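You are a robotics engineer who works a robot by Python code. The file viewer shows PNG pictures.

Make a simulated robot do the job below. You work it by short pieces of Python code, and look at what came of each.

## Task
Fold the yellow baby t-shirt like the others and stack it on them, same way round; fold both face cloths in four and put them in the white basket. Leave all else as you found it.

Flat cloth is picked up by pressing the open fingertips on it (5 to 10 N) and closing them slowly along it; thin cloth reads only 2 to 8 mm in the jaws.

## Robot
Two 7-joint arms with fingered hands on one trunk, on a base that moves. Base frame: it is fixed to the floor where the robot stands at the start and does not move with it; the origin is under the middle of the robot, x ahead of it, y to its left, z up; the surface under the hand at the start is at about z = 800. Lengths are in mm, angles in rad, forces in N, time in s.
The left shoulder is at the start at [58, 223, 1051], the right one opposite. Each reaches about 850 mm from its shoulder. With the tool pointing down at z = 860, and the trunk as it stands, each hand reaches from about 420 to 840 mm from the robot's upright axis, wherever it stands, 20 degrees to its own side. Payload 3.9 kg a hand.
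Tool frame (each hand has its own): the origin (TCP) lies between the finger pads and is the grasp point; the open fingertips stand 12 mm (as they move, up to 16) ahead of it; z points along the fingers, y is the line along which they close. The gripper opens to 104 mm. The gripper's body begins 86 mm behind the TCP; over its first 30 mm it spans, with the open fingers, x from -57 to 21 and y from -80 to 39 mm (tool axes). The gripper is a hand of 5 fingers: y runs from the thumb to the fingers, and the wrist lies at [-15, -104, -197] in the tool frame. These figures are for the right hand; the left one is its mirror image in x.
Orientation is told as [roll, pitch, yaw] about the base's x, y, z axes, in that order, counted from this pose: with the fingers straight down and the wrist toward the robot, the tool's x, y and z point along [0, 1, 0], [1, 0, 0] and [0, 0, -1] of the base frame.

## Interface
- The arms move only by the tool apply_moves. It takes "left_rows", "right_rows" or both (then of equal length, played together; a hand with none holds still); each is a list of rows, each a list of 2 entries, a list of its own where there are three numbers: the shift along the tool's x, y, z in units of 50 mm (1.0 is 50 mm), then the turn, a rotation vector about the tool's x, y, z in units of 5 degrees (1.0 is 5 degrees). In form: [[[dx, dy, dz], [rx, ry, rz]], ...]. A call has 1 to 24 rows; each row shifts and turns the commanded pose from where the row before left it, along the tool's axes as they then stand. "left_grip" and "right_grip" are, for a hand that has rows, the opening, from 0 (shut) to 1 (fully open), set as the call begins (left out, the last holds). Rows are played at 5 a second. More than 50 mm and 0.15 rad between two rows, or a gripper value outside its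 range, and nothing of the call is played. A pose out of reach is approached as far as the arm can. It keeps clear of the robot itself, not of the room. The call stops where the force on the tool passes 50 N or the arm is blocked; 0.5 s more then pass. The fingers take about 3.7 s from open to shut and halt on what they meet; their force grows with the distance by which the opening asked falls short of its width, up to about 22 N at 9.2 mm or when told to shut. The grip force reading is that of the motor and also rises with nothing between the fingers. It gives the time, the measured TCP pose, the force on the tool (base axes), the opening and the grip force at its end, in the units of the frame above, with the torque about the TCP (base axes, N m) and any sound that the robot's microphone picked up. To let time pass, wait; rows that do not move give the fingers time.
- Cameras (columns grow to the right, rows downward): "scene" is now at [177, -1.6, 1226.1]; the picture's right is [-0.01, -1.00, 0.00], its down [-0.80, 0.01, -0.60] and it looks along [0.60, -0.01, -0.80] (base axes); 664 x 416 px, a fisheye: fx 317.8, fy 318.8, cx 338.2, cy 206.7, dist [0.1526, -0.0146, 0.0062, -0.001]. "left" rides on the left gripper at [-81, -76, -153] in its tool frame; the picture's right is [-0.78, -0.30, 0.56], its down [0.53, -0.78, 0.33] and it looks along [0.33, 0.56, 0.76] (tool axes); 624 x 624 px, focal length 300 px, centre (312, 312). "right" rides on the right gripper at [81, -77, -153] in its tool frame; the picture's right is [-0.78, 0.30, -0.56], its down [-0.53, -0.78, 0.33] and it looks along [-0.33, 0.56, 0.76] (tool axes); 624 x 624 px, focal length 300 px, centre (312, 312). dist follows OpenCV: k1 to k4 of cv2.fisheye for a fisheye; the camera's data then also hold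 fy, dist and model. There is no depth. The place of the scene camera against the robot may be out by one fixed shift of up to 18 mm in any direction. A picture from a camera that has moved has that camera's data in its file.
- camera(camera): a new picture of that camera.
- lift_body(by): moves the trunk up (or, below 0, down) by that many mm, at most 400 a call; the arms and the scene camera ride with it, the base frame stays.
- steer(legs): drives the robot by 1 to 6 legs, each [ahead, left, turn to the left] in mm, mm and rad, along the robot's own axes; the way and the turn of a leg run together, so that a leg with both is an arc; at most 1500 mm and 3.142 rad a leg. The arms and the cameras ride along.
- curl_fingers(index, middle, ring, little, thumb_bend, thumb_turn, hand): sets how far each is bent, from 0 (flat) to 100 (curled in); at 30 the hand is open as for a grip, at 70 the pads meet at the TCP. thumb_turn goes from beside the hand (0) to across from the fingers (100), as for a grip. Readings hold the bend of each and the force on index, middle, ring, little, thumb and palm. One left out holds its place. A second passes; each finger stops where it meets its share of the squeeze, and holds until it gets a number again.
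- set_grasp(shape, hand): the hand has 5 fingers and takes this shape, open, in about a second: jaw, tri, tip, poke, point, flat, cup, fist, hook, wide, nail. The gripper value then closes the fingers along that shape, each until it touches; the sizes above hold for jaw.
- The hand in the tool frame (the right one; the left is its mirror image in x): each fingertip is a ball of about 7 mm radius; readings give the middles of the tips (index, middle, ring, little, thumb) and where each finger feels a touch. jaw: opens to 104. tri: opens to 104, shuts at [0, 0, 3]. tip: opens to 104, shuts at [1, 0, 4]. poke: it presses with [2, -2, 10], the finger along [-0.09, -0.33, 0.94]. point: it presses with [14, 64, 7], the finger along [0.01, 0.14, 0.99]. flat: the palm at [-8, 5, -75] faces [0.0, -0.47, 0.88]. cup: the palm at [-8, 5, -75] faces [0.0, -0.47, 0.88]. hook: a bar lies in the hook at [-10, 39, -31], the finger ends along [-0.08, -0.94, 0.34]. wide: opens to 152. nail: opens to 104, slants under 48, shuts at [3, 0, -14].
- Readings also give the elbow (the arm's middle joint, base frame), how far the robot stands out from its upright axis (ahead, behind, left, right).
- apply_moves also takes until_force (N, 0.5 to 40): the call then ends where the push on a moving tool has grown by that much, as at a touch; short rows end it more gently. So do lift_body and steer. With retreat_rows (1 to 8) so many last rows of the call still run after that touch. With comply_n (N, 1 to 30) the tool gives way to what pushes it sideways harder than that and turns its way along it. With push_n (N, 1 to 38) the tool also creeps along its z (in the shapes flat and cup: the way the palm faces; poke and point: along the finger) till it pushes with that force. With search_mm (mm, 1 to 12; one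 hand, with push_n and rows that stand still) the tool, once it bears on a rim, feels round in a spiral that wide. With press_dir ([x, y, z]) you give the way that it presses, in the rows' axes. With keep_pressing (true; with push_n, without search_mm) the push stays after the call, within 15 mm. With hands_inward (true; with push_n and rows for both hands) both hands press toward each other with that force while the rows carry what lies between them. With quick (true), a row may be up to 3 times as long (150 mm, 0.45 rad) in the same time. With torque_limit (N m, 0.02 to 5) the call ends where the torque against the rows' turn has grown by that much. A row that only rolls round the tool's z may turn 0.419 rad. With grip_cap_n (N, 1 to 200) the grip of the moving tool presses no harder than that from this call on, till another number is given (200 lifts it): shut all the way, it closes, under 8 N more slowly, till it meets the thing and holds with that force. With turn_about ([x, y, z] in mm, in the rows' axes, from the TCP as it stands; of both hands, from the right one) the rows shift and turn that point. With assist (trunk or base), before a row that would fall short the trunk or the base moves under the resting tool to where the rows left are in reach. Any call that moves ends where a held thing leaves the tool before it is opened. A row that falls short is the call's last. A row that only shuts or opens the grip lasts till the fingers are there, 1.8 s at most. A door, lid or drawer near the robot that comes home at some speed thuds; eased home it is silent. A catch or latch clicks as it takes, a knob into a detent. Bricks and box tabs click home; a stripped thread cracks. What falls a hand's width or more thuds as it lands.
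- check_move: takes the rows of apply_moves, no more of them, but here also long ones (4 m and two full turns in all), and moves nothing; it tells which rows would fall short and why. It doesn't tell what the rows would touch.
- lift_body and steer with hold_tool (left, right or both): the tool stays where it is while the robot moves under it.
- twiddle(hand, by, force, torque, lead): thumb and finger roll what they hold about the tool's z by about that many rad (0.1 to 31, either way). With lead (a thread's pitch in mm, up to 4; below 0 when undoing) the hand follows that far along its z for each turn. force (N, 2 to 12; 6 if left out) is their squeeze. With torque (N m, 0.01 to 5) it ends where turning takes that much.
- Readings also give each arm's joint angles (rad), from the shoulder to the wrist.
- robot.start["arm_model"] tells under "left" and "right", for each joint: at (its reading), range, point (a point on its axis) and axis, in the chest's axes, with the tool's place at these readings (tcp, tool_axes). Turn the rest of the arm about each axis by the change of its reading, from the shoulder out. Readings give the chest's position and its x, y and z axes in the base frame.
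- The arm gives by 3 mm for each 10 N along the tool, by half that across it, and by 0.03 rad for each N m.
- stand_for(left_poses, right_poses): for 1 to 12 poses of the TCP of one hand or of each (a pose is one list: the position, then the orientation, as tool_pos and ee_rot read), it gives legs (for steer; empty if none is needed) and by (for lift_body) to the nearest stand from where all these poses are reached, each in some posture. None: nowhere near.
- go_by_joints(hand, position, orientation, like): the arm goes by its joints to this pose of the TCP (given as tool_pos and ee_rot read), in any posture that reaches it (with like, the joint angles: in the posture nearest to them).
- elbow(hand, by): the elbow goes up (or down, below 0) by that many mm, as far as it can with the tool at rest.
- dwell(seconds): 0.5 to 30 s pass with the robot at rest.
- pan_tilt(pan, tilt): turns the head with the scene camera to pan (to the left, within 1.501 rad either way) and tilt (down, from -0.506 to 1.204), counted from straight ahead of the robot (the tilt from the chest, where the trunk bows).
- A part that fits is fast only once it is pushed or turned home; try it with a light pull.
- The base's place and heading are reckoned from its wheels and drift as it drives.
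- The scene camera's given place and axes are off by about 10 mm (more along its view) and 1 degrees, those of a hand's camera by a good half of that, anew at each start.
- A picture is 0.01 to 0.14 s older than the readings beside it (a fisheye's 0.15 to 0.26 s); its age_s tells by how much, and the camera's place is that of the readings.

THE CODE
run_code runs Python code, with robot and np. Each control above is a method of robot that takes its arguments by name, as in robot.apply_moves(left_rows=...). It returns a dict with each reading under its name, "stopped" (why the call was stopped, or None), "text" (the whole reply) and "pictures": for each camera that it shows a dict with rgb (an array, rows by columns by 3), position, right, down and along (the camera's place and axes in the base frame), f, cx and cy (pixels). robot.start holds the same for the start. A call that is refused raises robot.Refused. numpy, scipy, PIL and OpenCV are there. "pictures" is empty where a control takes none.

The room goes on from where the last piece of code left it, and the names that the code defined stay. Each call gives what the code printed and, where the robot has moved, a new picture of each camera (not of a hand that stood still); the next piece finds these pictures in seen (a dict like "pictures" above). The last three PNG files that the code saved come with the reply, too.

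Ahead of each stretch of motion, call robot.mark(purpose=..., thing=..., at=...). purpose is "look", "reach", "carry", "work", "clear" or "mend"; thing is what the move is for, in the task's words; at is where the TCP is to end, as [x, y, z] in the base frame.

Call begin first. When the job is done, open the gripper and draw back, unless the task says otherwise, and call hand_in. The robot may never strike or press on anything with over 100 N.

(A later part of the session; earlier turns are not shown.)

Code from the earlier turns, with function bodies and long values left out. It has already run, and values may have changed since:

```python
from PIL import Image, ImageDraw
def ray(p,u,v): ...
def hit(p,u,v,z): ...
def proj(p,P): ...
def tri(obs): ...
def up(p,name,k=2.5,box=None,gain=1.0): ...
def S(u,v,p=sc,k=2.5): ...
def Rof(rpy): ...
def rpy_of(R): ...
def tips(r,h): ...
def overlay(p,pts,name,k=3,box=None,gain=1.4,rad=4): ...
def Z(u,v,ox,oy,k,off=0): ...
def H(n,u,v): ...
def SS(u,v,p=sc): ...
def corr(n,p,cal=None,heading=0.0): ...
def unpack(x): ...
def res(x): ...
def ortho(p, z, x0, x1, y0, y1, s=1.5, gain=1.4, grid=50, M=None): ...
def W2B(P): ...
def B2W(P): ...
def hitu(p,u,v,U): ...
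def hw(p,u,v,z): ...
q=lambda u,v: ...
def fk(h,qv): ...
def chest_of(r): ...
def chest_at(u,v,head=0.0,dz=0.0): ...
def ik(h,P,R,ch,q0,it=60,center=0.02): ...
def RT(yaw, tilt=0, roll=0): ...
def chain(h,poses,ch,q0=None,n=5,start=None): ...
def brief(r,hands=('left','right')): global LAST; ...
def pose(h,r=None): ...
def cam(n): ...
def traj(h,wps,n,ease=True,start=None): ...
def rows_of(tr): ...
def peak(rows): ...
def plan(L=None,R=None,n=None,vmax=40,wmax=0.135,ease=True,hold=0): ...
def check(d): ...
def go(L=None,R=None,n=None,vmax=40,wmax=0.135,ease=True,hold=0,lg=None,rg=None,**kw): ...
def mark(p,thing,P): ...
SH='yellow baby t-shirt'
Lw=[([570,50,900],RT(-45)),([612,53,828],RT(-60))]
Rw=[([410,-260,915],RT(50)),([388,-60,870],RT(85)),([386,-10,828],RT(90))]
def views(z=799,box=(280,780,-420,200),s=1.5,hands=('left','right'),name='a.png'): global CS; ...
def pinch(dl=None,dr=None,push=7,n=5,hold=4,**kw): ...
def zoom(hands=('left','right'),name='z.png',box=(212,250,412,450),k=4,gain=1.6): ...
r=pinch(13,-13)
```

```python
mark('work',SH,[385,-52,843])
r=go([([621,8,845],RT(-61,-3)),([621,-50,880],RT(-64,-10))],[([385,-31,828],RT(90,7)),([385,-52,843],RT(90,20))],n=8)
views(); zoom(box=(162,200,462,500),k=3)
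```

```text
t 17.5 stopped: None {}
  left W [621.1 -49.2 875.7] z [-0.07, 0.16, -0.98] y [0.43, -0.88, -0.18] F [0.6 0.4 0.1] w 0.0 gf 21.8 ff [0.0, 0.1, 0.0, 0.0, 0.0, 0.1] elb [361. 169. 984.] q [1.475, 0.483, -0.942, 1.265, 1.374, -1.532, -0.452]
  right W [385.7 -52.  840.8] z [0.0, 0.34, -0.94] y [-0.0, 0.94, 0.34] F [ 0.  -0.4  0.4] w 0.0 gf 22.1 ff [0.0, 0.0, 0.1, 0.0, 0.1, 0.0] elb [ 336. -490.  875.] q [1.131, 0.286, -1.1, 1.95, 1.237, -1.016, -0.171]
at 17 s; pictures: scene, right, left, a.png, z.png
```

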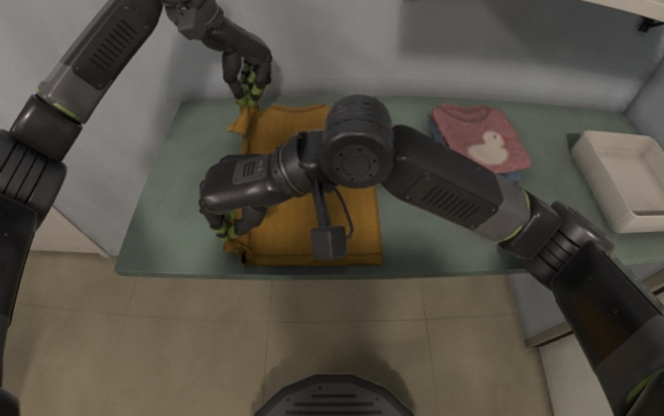

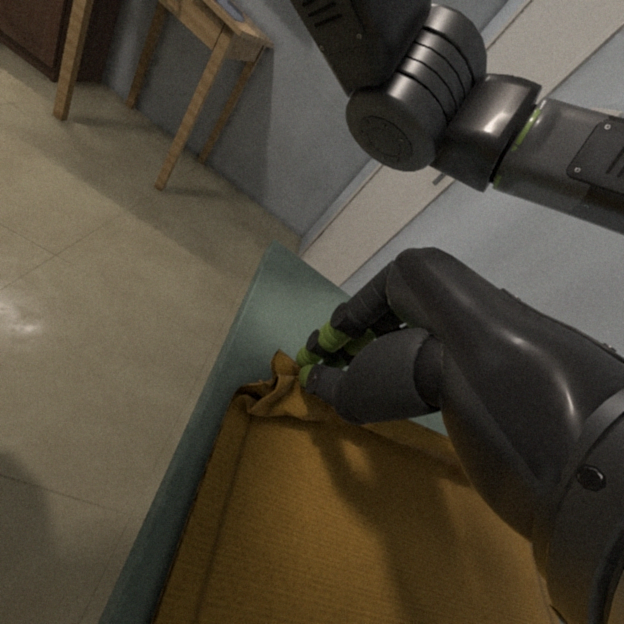

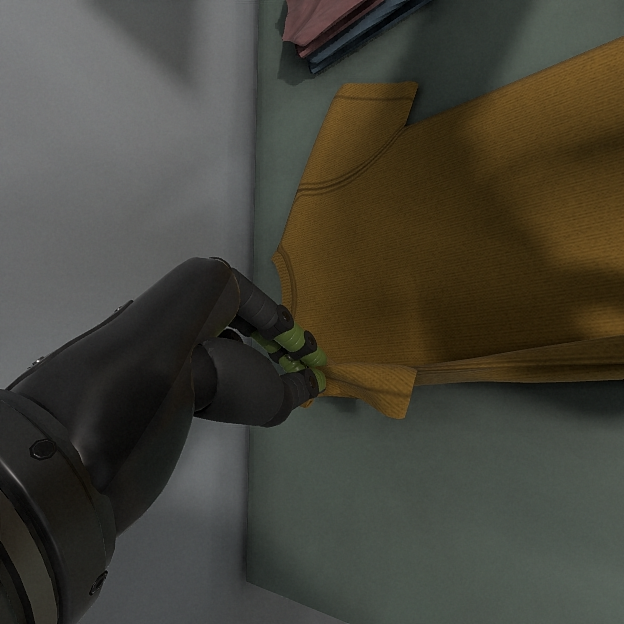

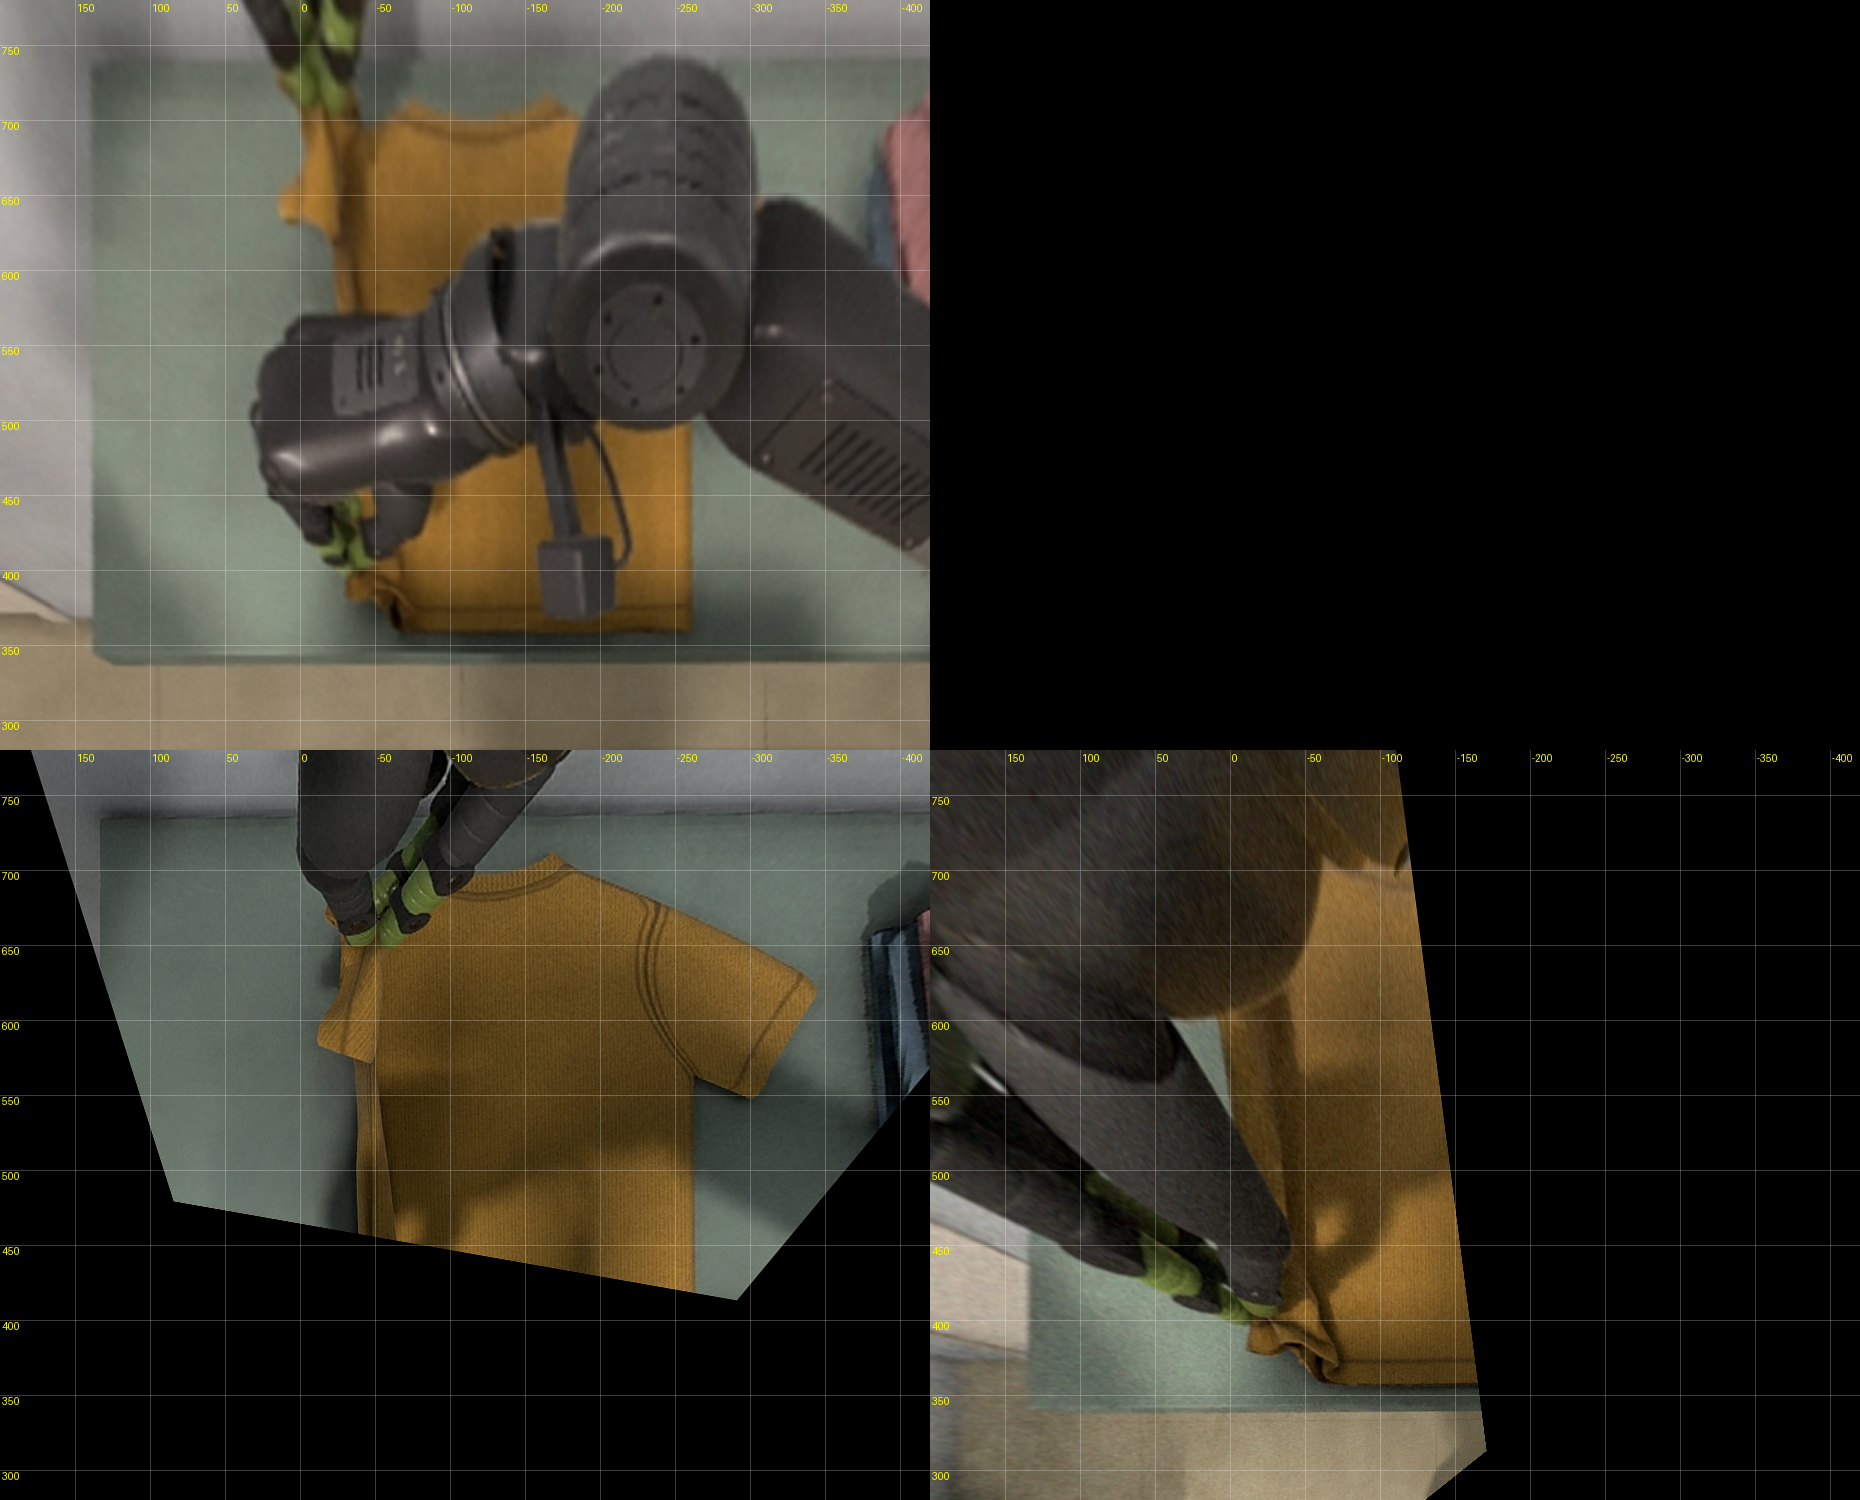

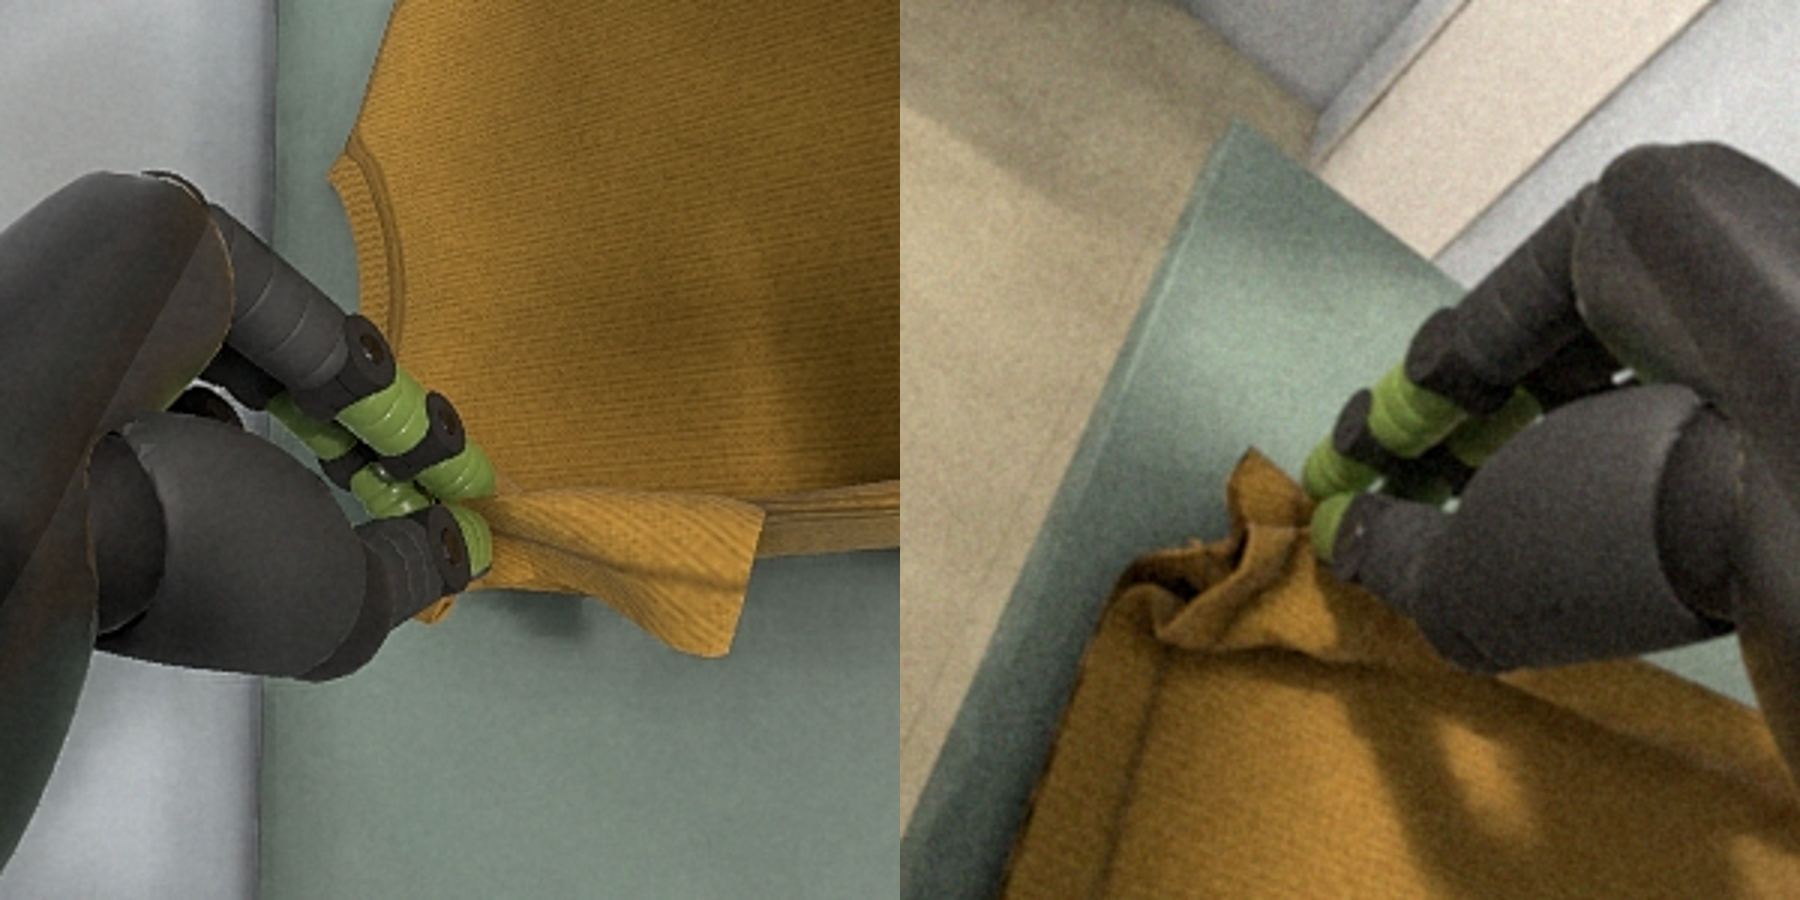

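```python
mark('work',SH,[383,-70,862])
r=go([([621,-85,884],RT(-65,-13))],[([384,-58,857],RT(90,24)),([383,-72,863],RT(90,28))],n=5)
views(); zoom(box=(162,200,462,500),k=3)
```

```text
t 19.2 stopped: None {}
  left W [620.6 -85.1 883.8] z [-0.09, 0.2, -0.98] y [0.41, -0.88, -0.22] F [ 0.5 -0.1  0.2] w 0.0 gf 22.7 ff [0.0, 0.0, 0.0, 0.0, 0.0, 0.0] elb [375. 138. 994.] q [1.522, 0.382, -0.974, 1.201, 1.351, -1.573, -0.419]
  right W [383.1 -72.3 863.3] z [-0.0, 0.47, -0.88] y [0.0, 0.88, 0.47] F [-0.1 -0.3  0.4] w 0.0 gf 22.4 ff [0.0, 0.0, 0.0, 0.0, 0.0, 0.1] elb [ 317. -521.  864.] q [1.061, 0.38, -1.016, 2.026, 1.328, -0.927, -0.25]
at 19 s; pictures: scene, right, left, a.png, z.png
```

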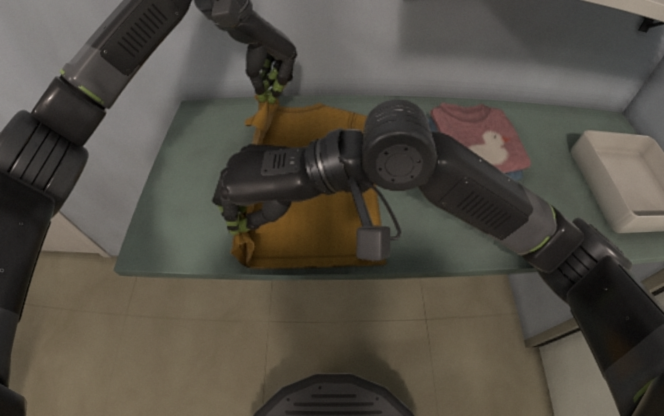

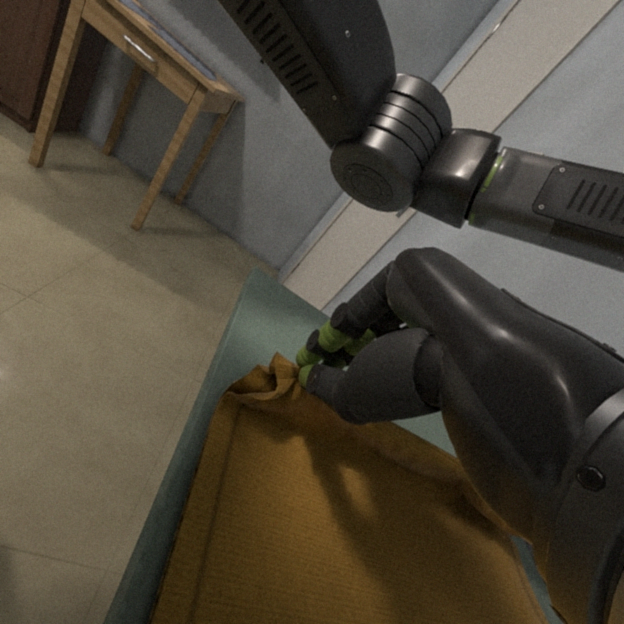

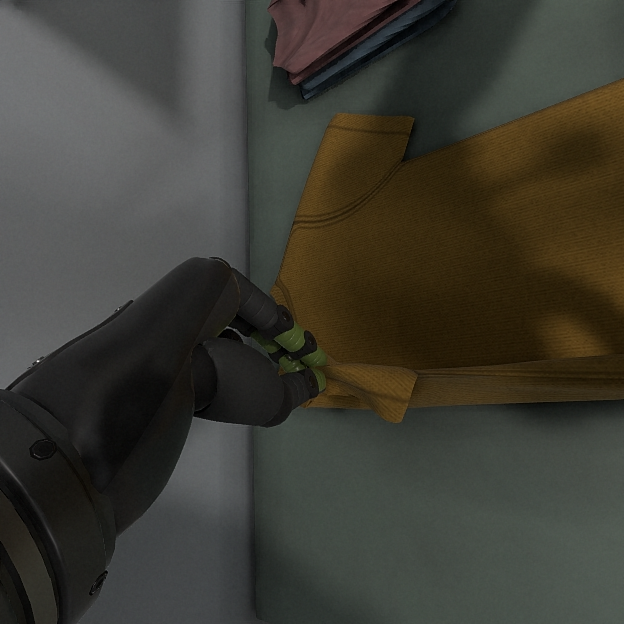

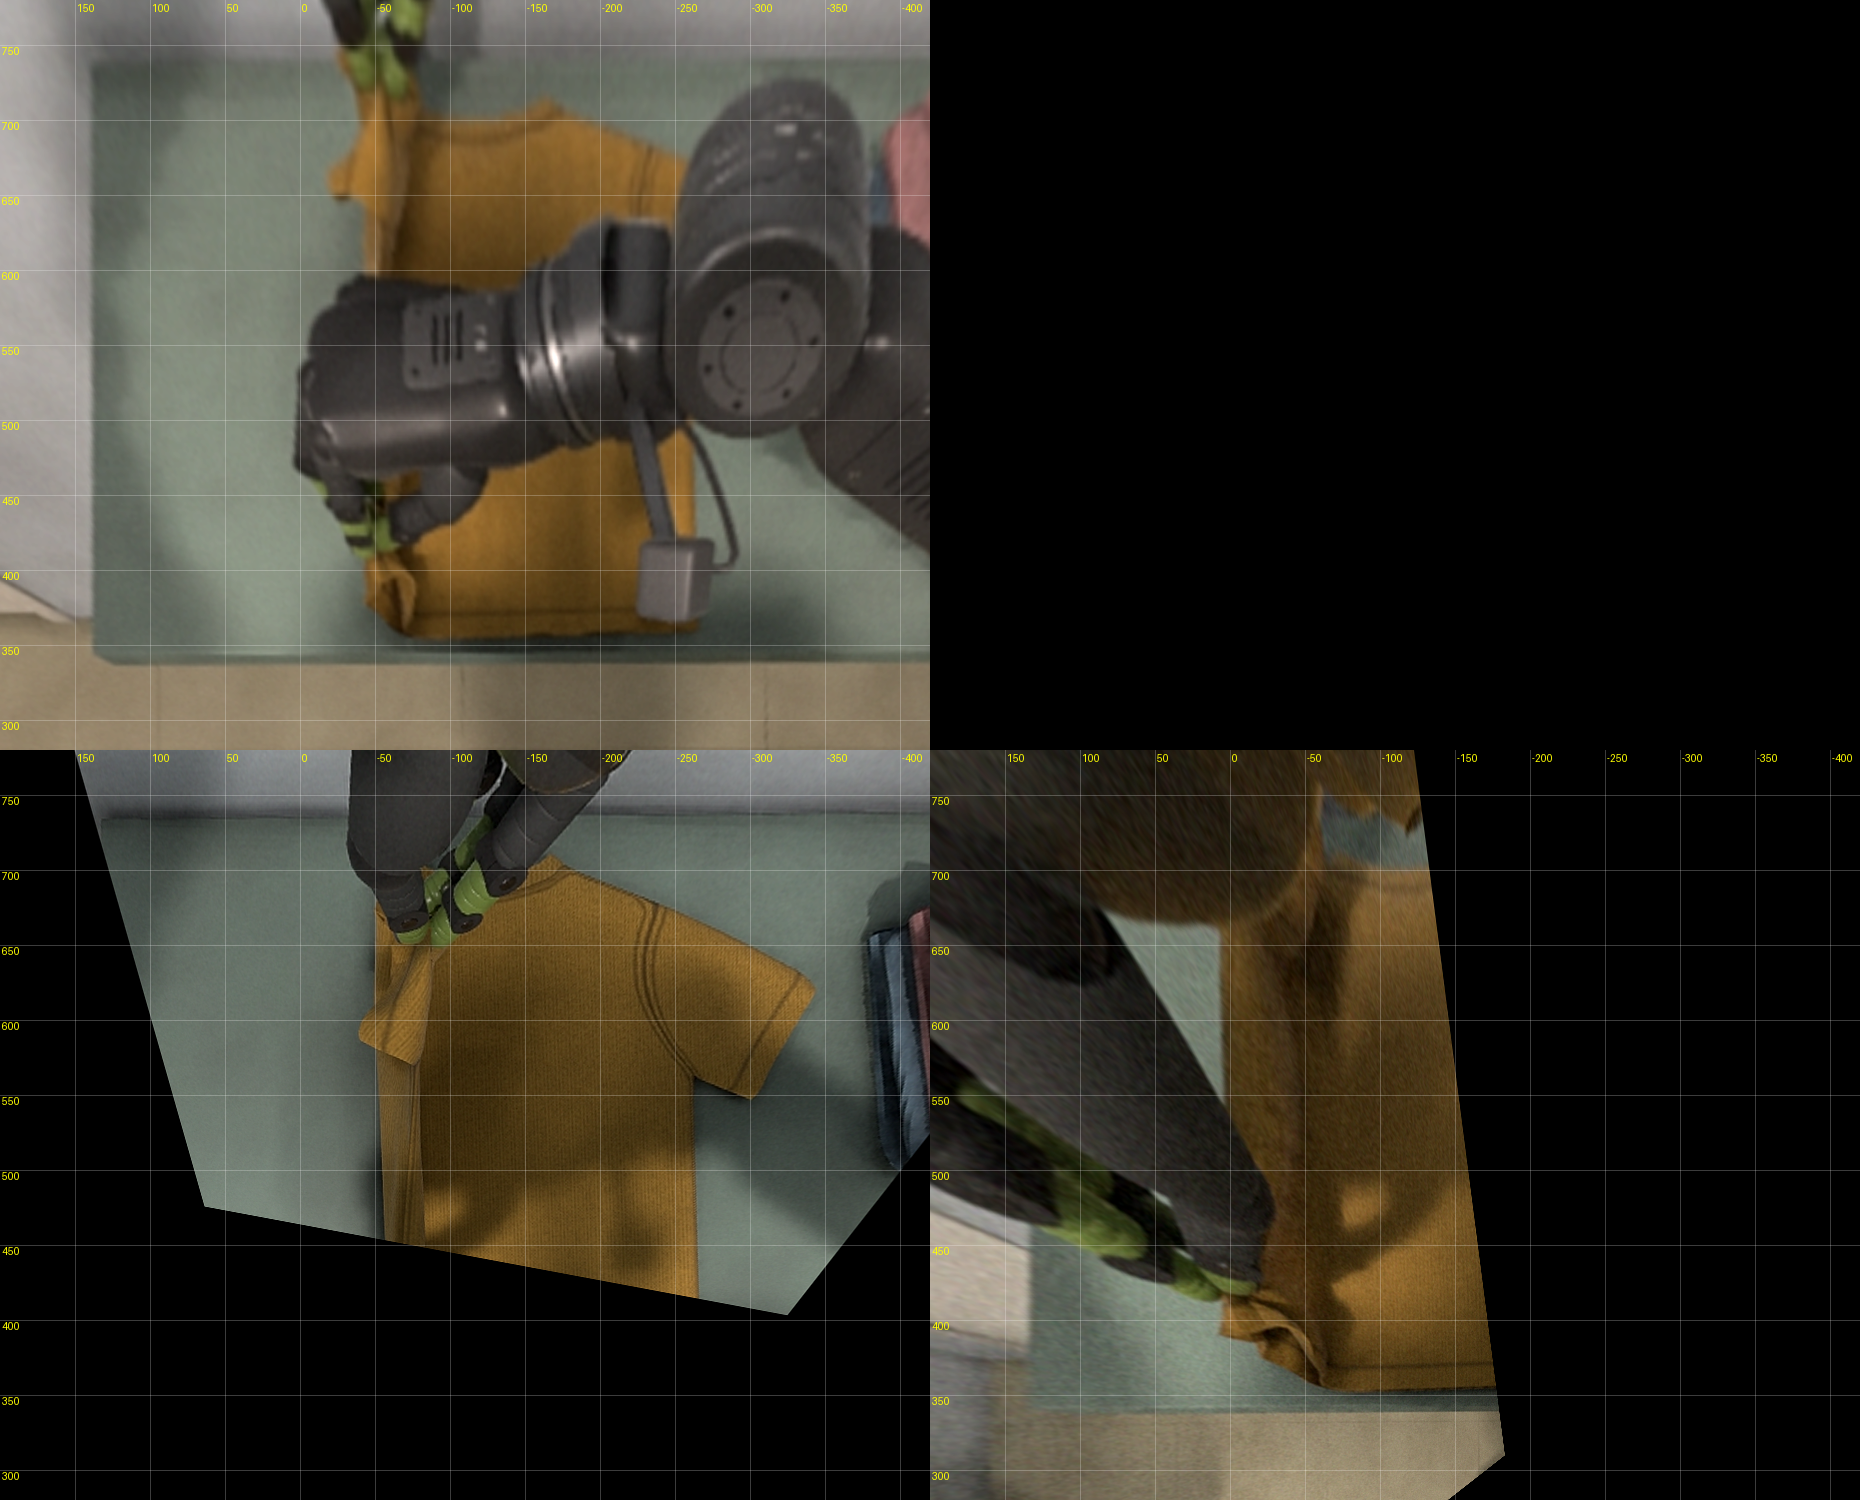

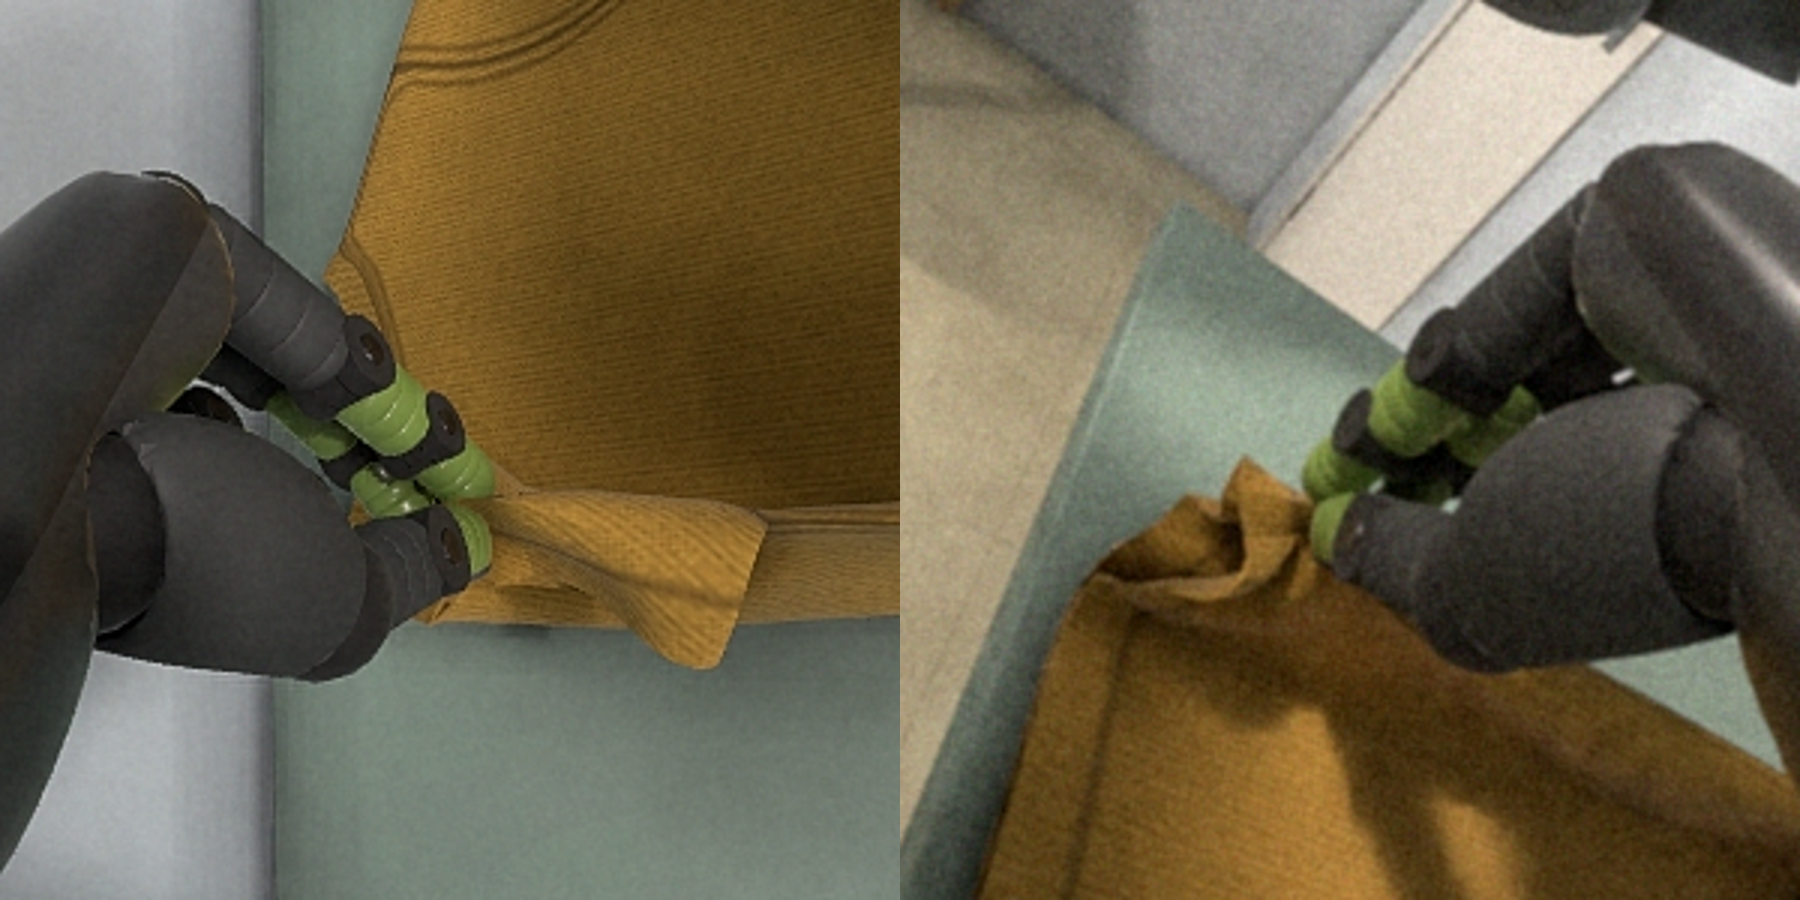

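```python
mark('work',SH,[383,-102,825])
r=go([([619,-118,856],RT(-66,-18)),([617,-136,823],RT(-67,-22))],[([383,-93,846],RT(90,34)),([383,-102,825],RT(90,38))],n=7)
views(); zoom(box=(162,200,462,500),k=3)
```

```text
t 21.2 stopped: None {}
  left W [ 617.  -136.1  823.3] z [-0.15, 0.35, -0.93] y [0.36, -0.85, -0.38] F [0.2 0.2 0.7] w 0.0 gf 22.2 ff [0.0, 0.0, 0.0, 0.1, 0.0, 0.0] elb [389.  77. 989.] q [1.515, 0.197, -1.121, 1.03, 1.276, -1.555, -0.422]
  right W [ 382.6 -101.7  824.4] z [-0.0, 0.61, -0.79] y [0.0, 0.79, 0.61] F [-0.1 -0.3  0.5] w 0.0 gf 21.7 ff [0.0, 0.1, 0.0, 0.0, 0.0, 0.0] elb [ 259. -561.  828.] q [0.833, 0.51, -0.956, 2.018, 1.529, -0.744, -0.63]
at 21 s; pictures: scene, right, left, a.png, z.png
```

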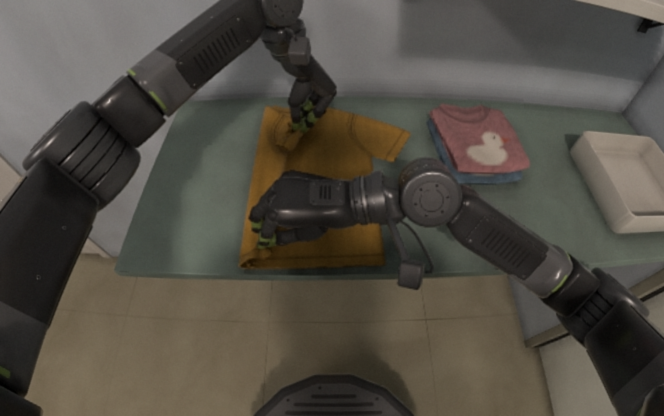

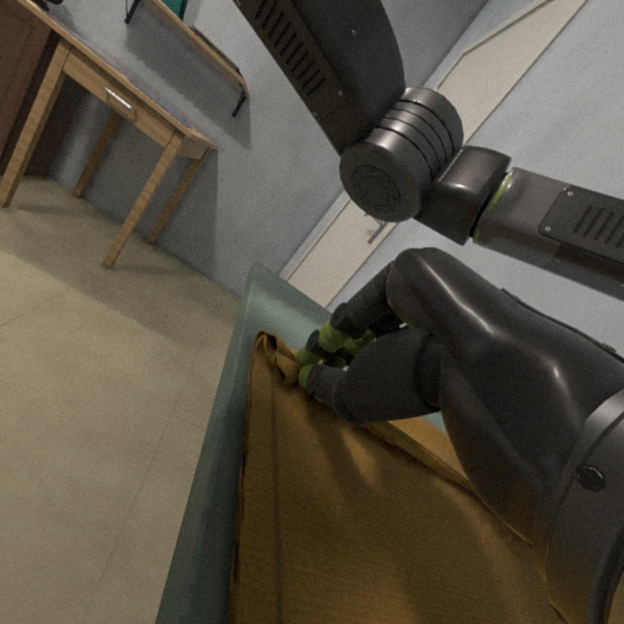

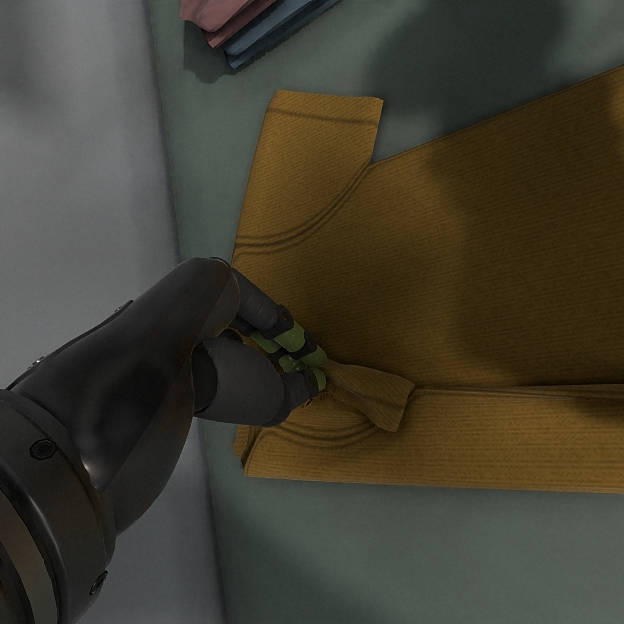

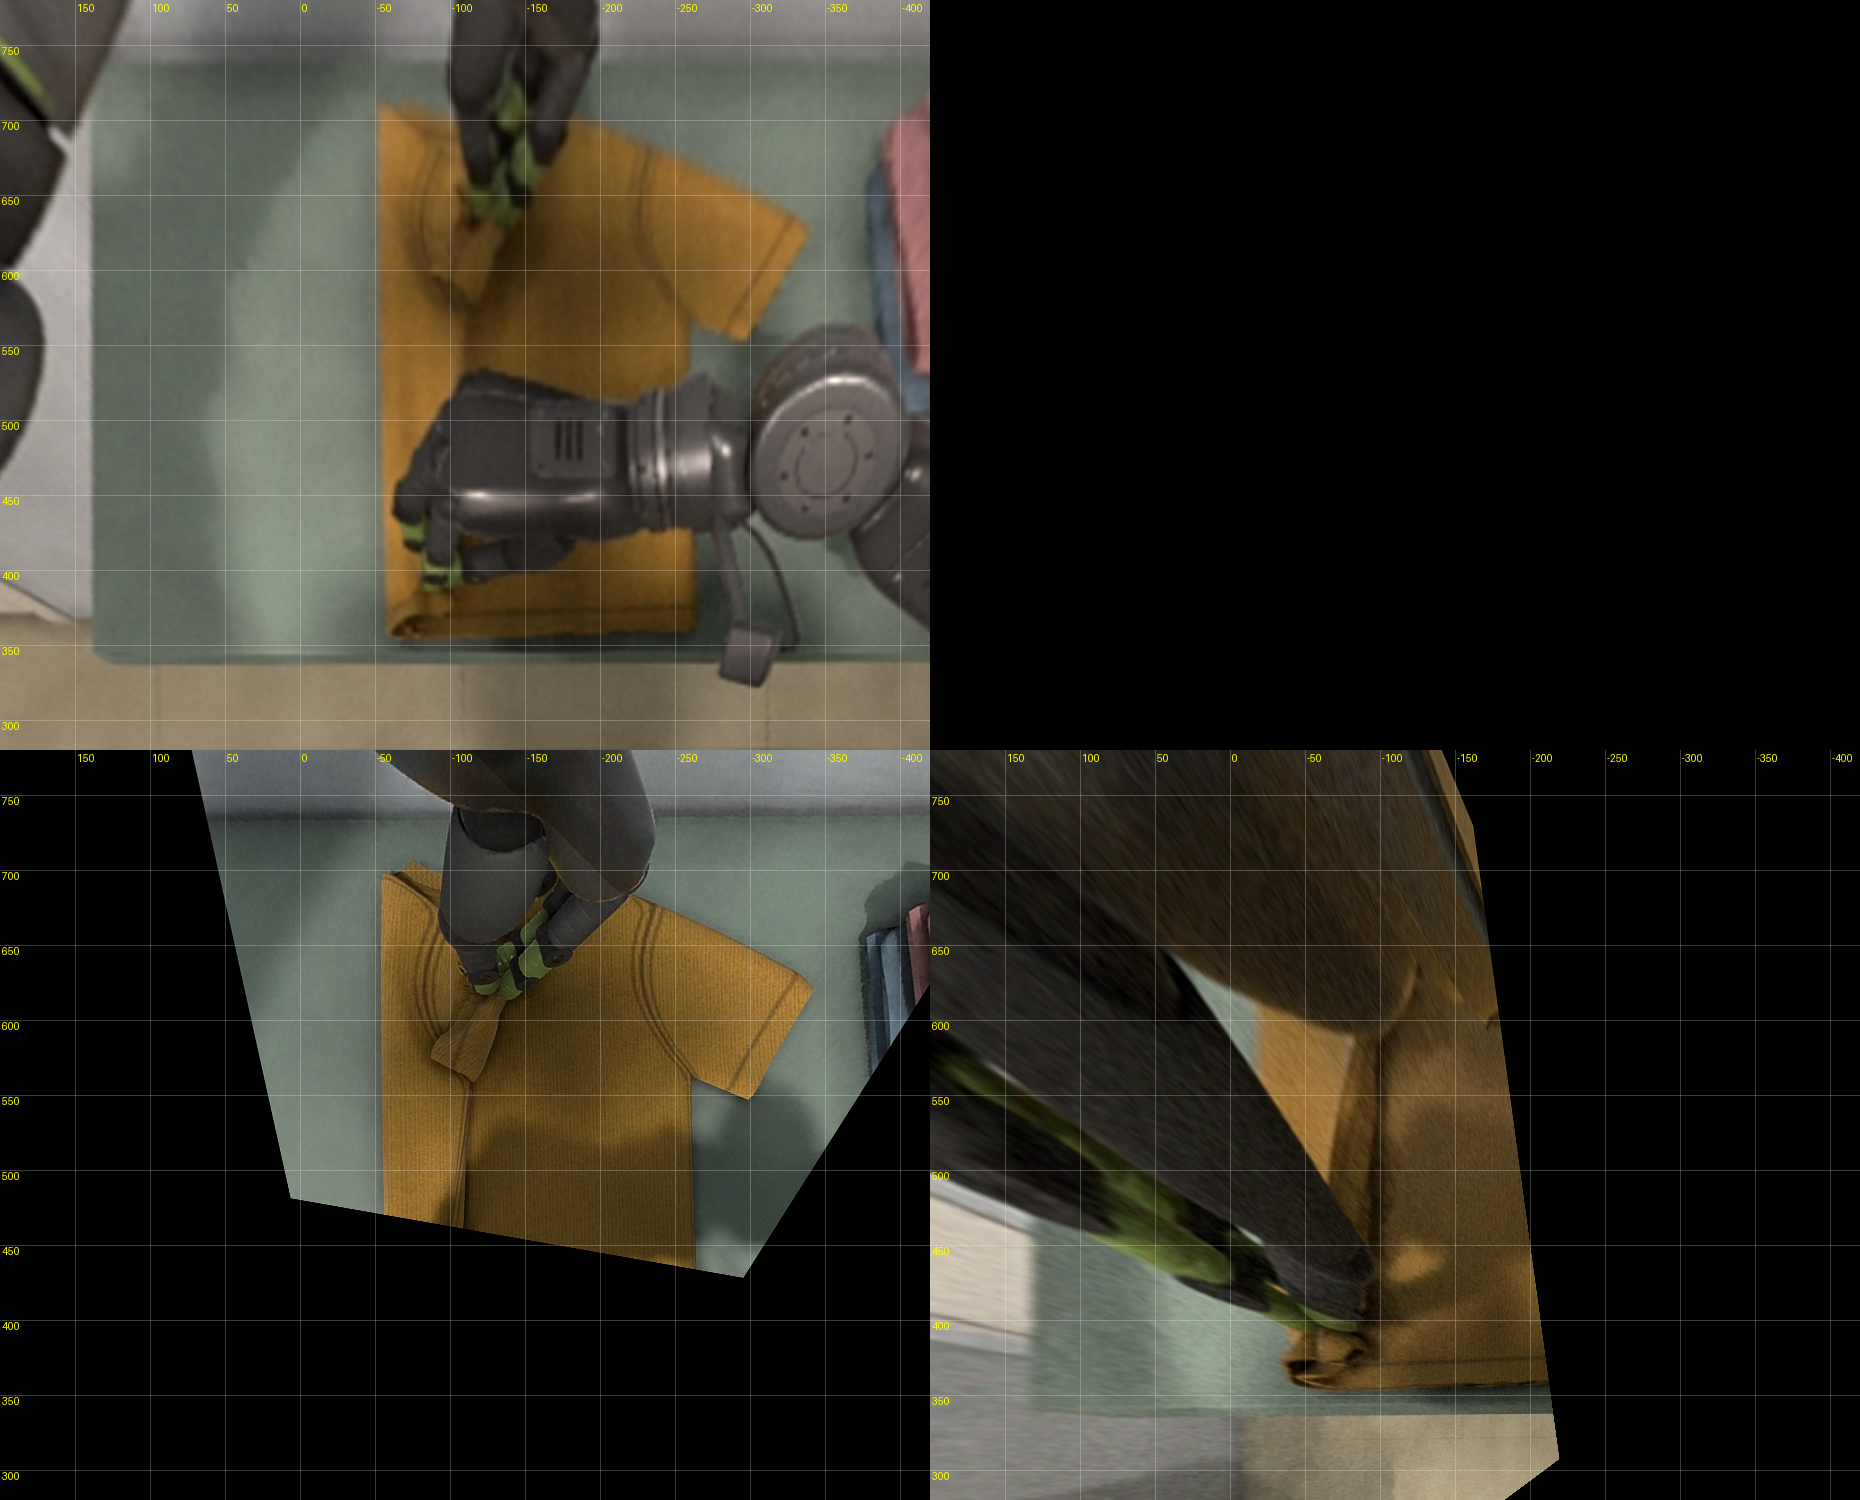

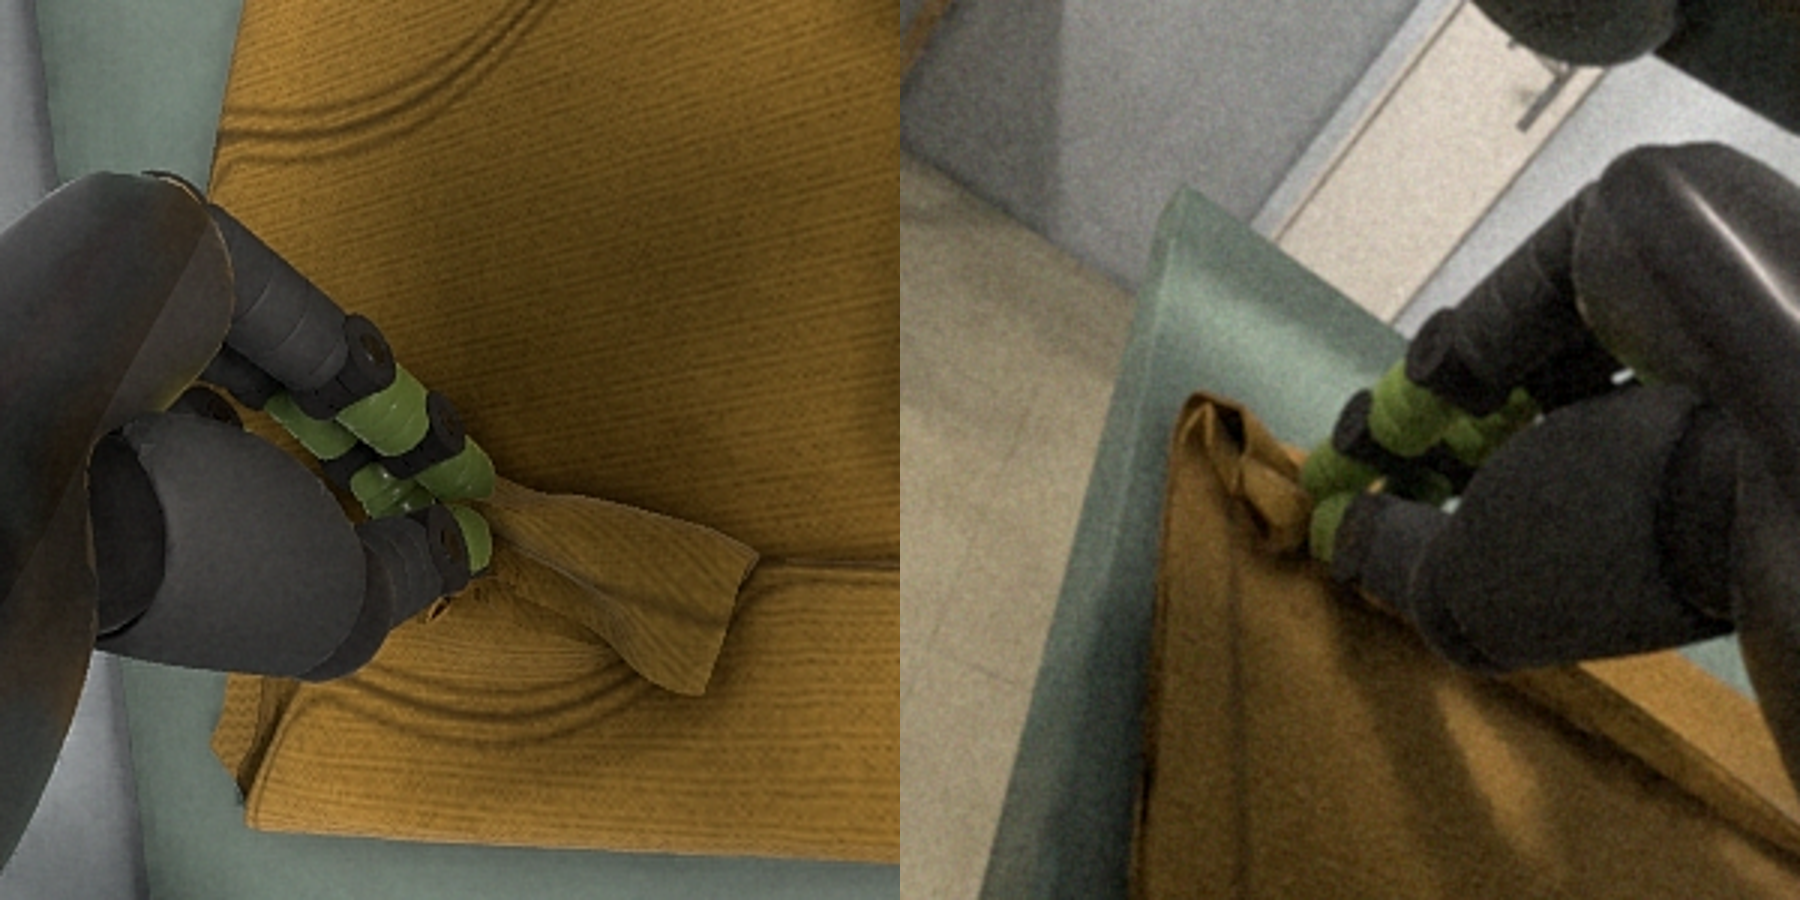

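```python
mark('clear',SH,[383,-110,832])
r=go([([619,-140,828],RT(-67,-22))],[([383,-106,832],RT(90,38))],n=4,lg=30,rg=30,ease=False)
mark('reach',SH,[384,-245,850])
Lw=[([620,-160,858],RT(-70,-15)),([612,-300,850],RT(-80,0))]
Rw=[([383,-135,860],RT(90,28)),([384,-248,850],RT(90,0))]
r=go(Lw,Rw,vmax=30)
views(); zoom(box=(162,200,462,500),k=3)
```

```text
t 23.3 stopped: None {}
  left W [ 618.6 -139.6  828.2] z [-0.15, 0.35, -0.93] y [0.36, -0.85, -0.38] F [0.4 0.2 0.2] w 30.7 gf 0.1 ff [0.1, 0.0, 0.0, 0.0, 0.0, 0.1] elb [390.  73. 992.] q [1.525, 0.183, -1.117, 1.011, 1.274, -1.56, -0.417]
  right W [ 383.4 -106.3  832.3] z [0.0, 0.62, -0.78] y [-0.0, 0.78, 0.62] F [-0.1 -0.5  0.4] w 30.4 gf 0.0 ff [0.0, 0.0, 0.0, 0.1, 0.0, 0.1] elb [ 259. -564.  830.] q [0.838, 0.522, -0.941, 2.033, 1.543, -0.747, -0.632]
t 25.8 stopped: None {}
  left W [ 611.5 -299.8  849.7] z [0.0, -0.0, -1.0] y [0.17, -0.99, 0.0] F [0.7 0.1 0. ] w 30.7 gf 0.1 ff [0.0, 0.1, 0.1, 0.0, 0.1, 0.0] elb [387.   4. 975.] q [1.466, -0.03, -0.974, 0.932, 1.332, -1.312, -0.604]
  right W [ 384.6 -248.2  850.9] z [-0.01, -0.0, -1.0] y [0.0, 1.0, -0.0] F [ 0.1 -0.1  0.2] w 30.4 gf 0.1 ff [0.0, 0.0, 0.0, 0.0, 0.0, 0.0] elb [ 301. -616.  939.] q [1.246, 0.71, -0.997, 2.15, 1.548, -1.34, -0.264]
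at 26 s; pictures: scene, right, left, a.png, z.png
```

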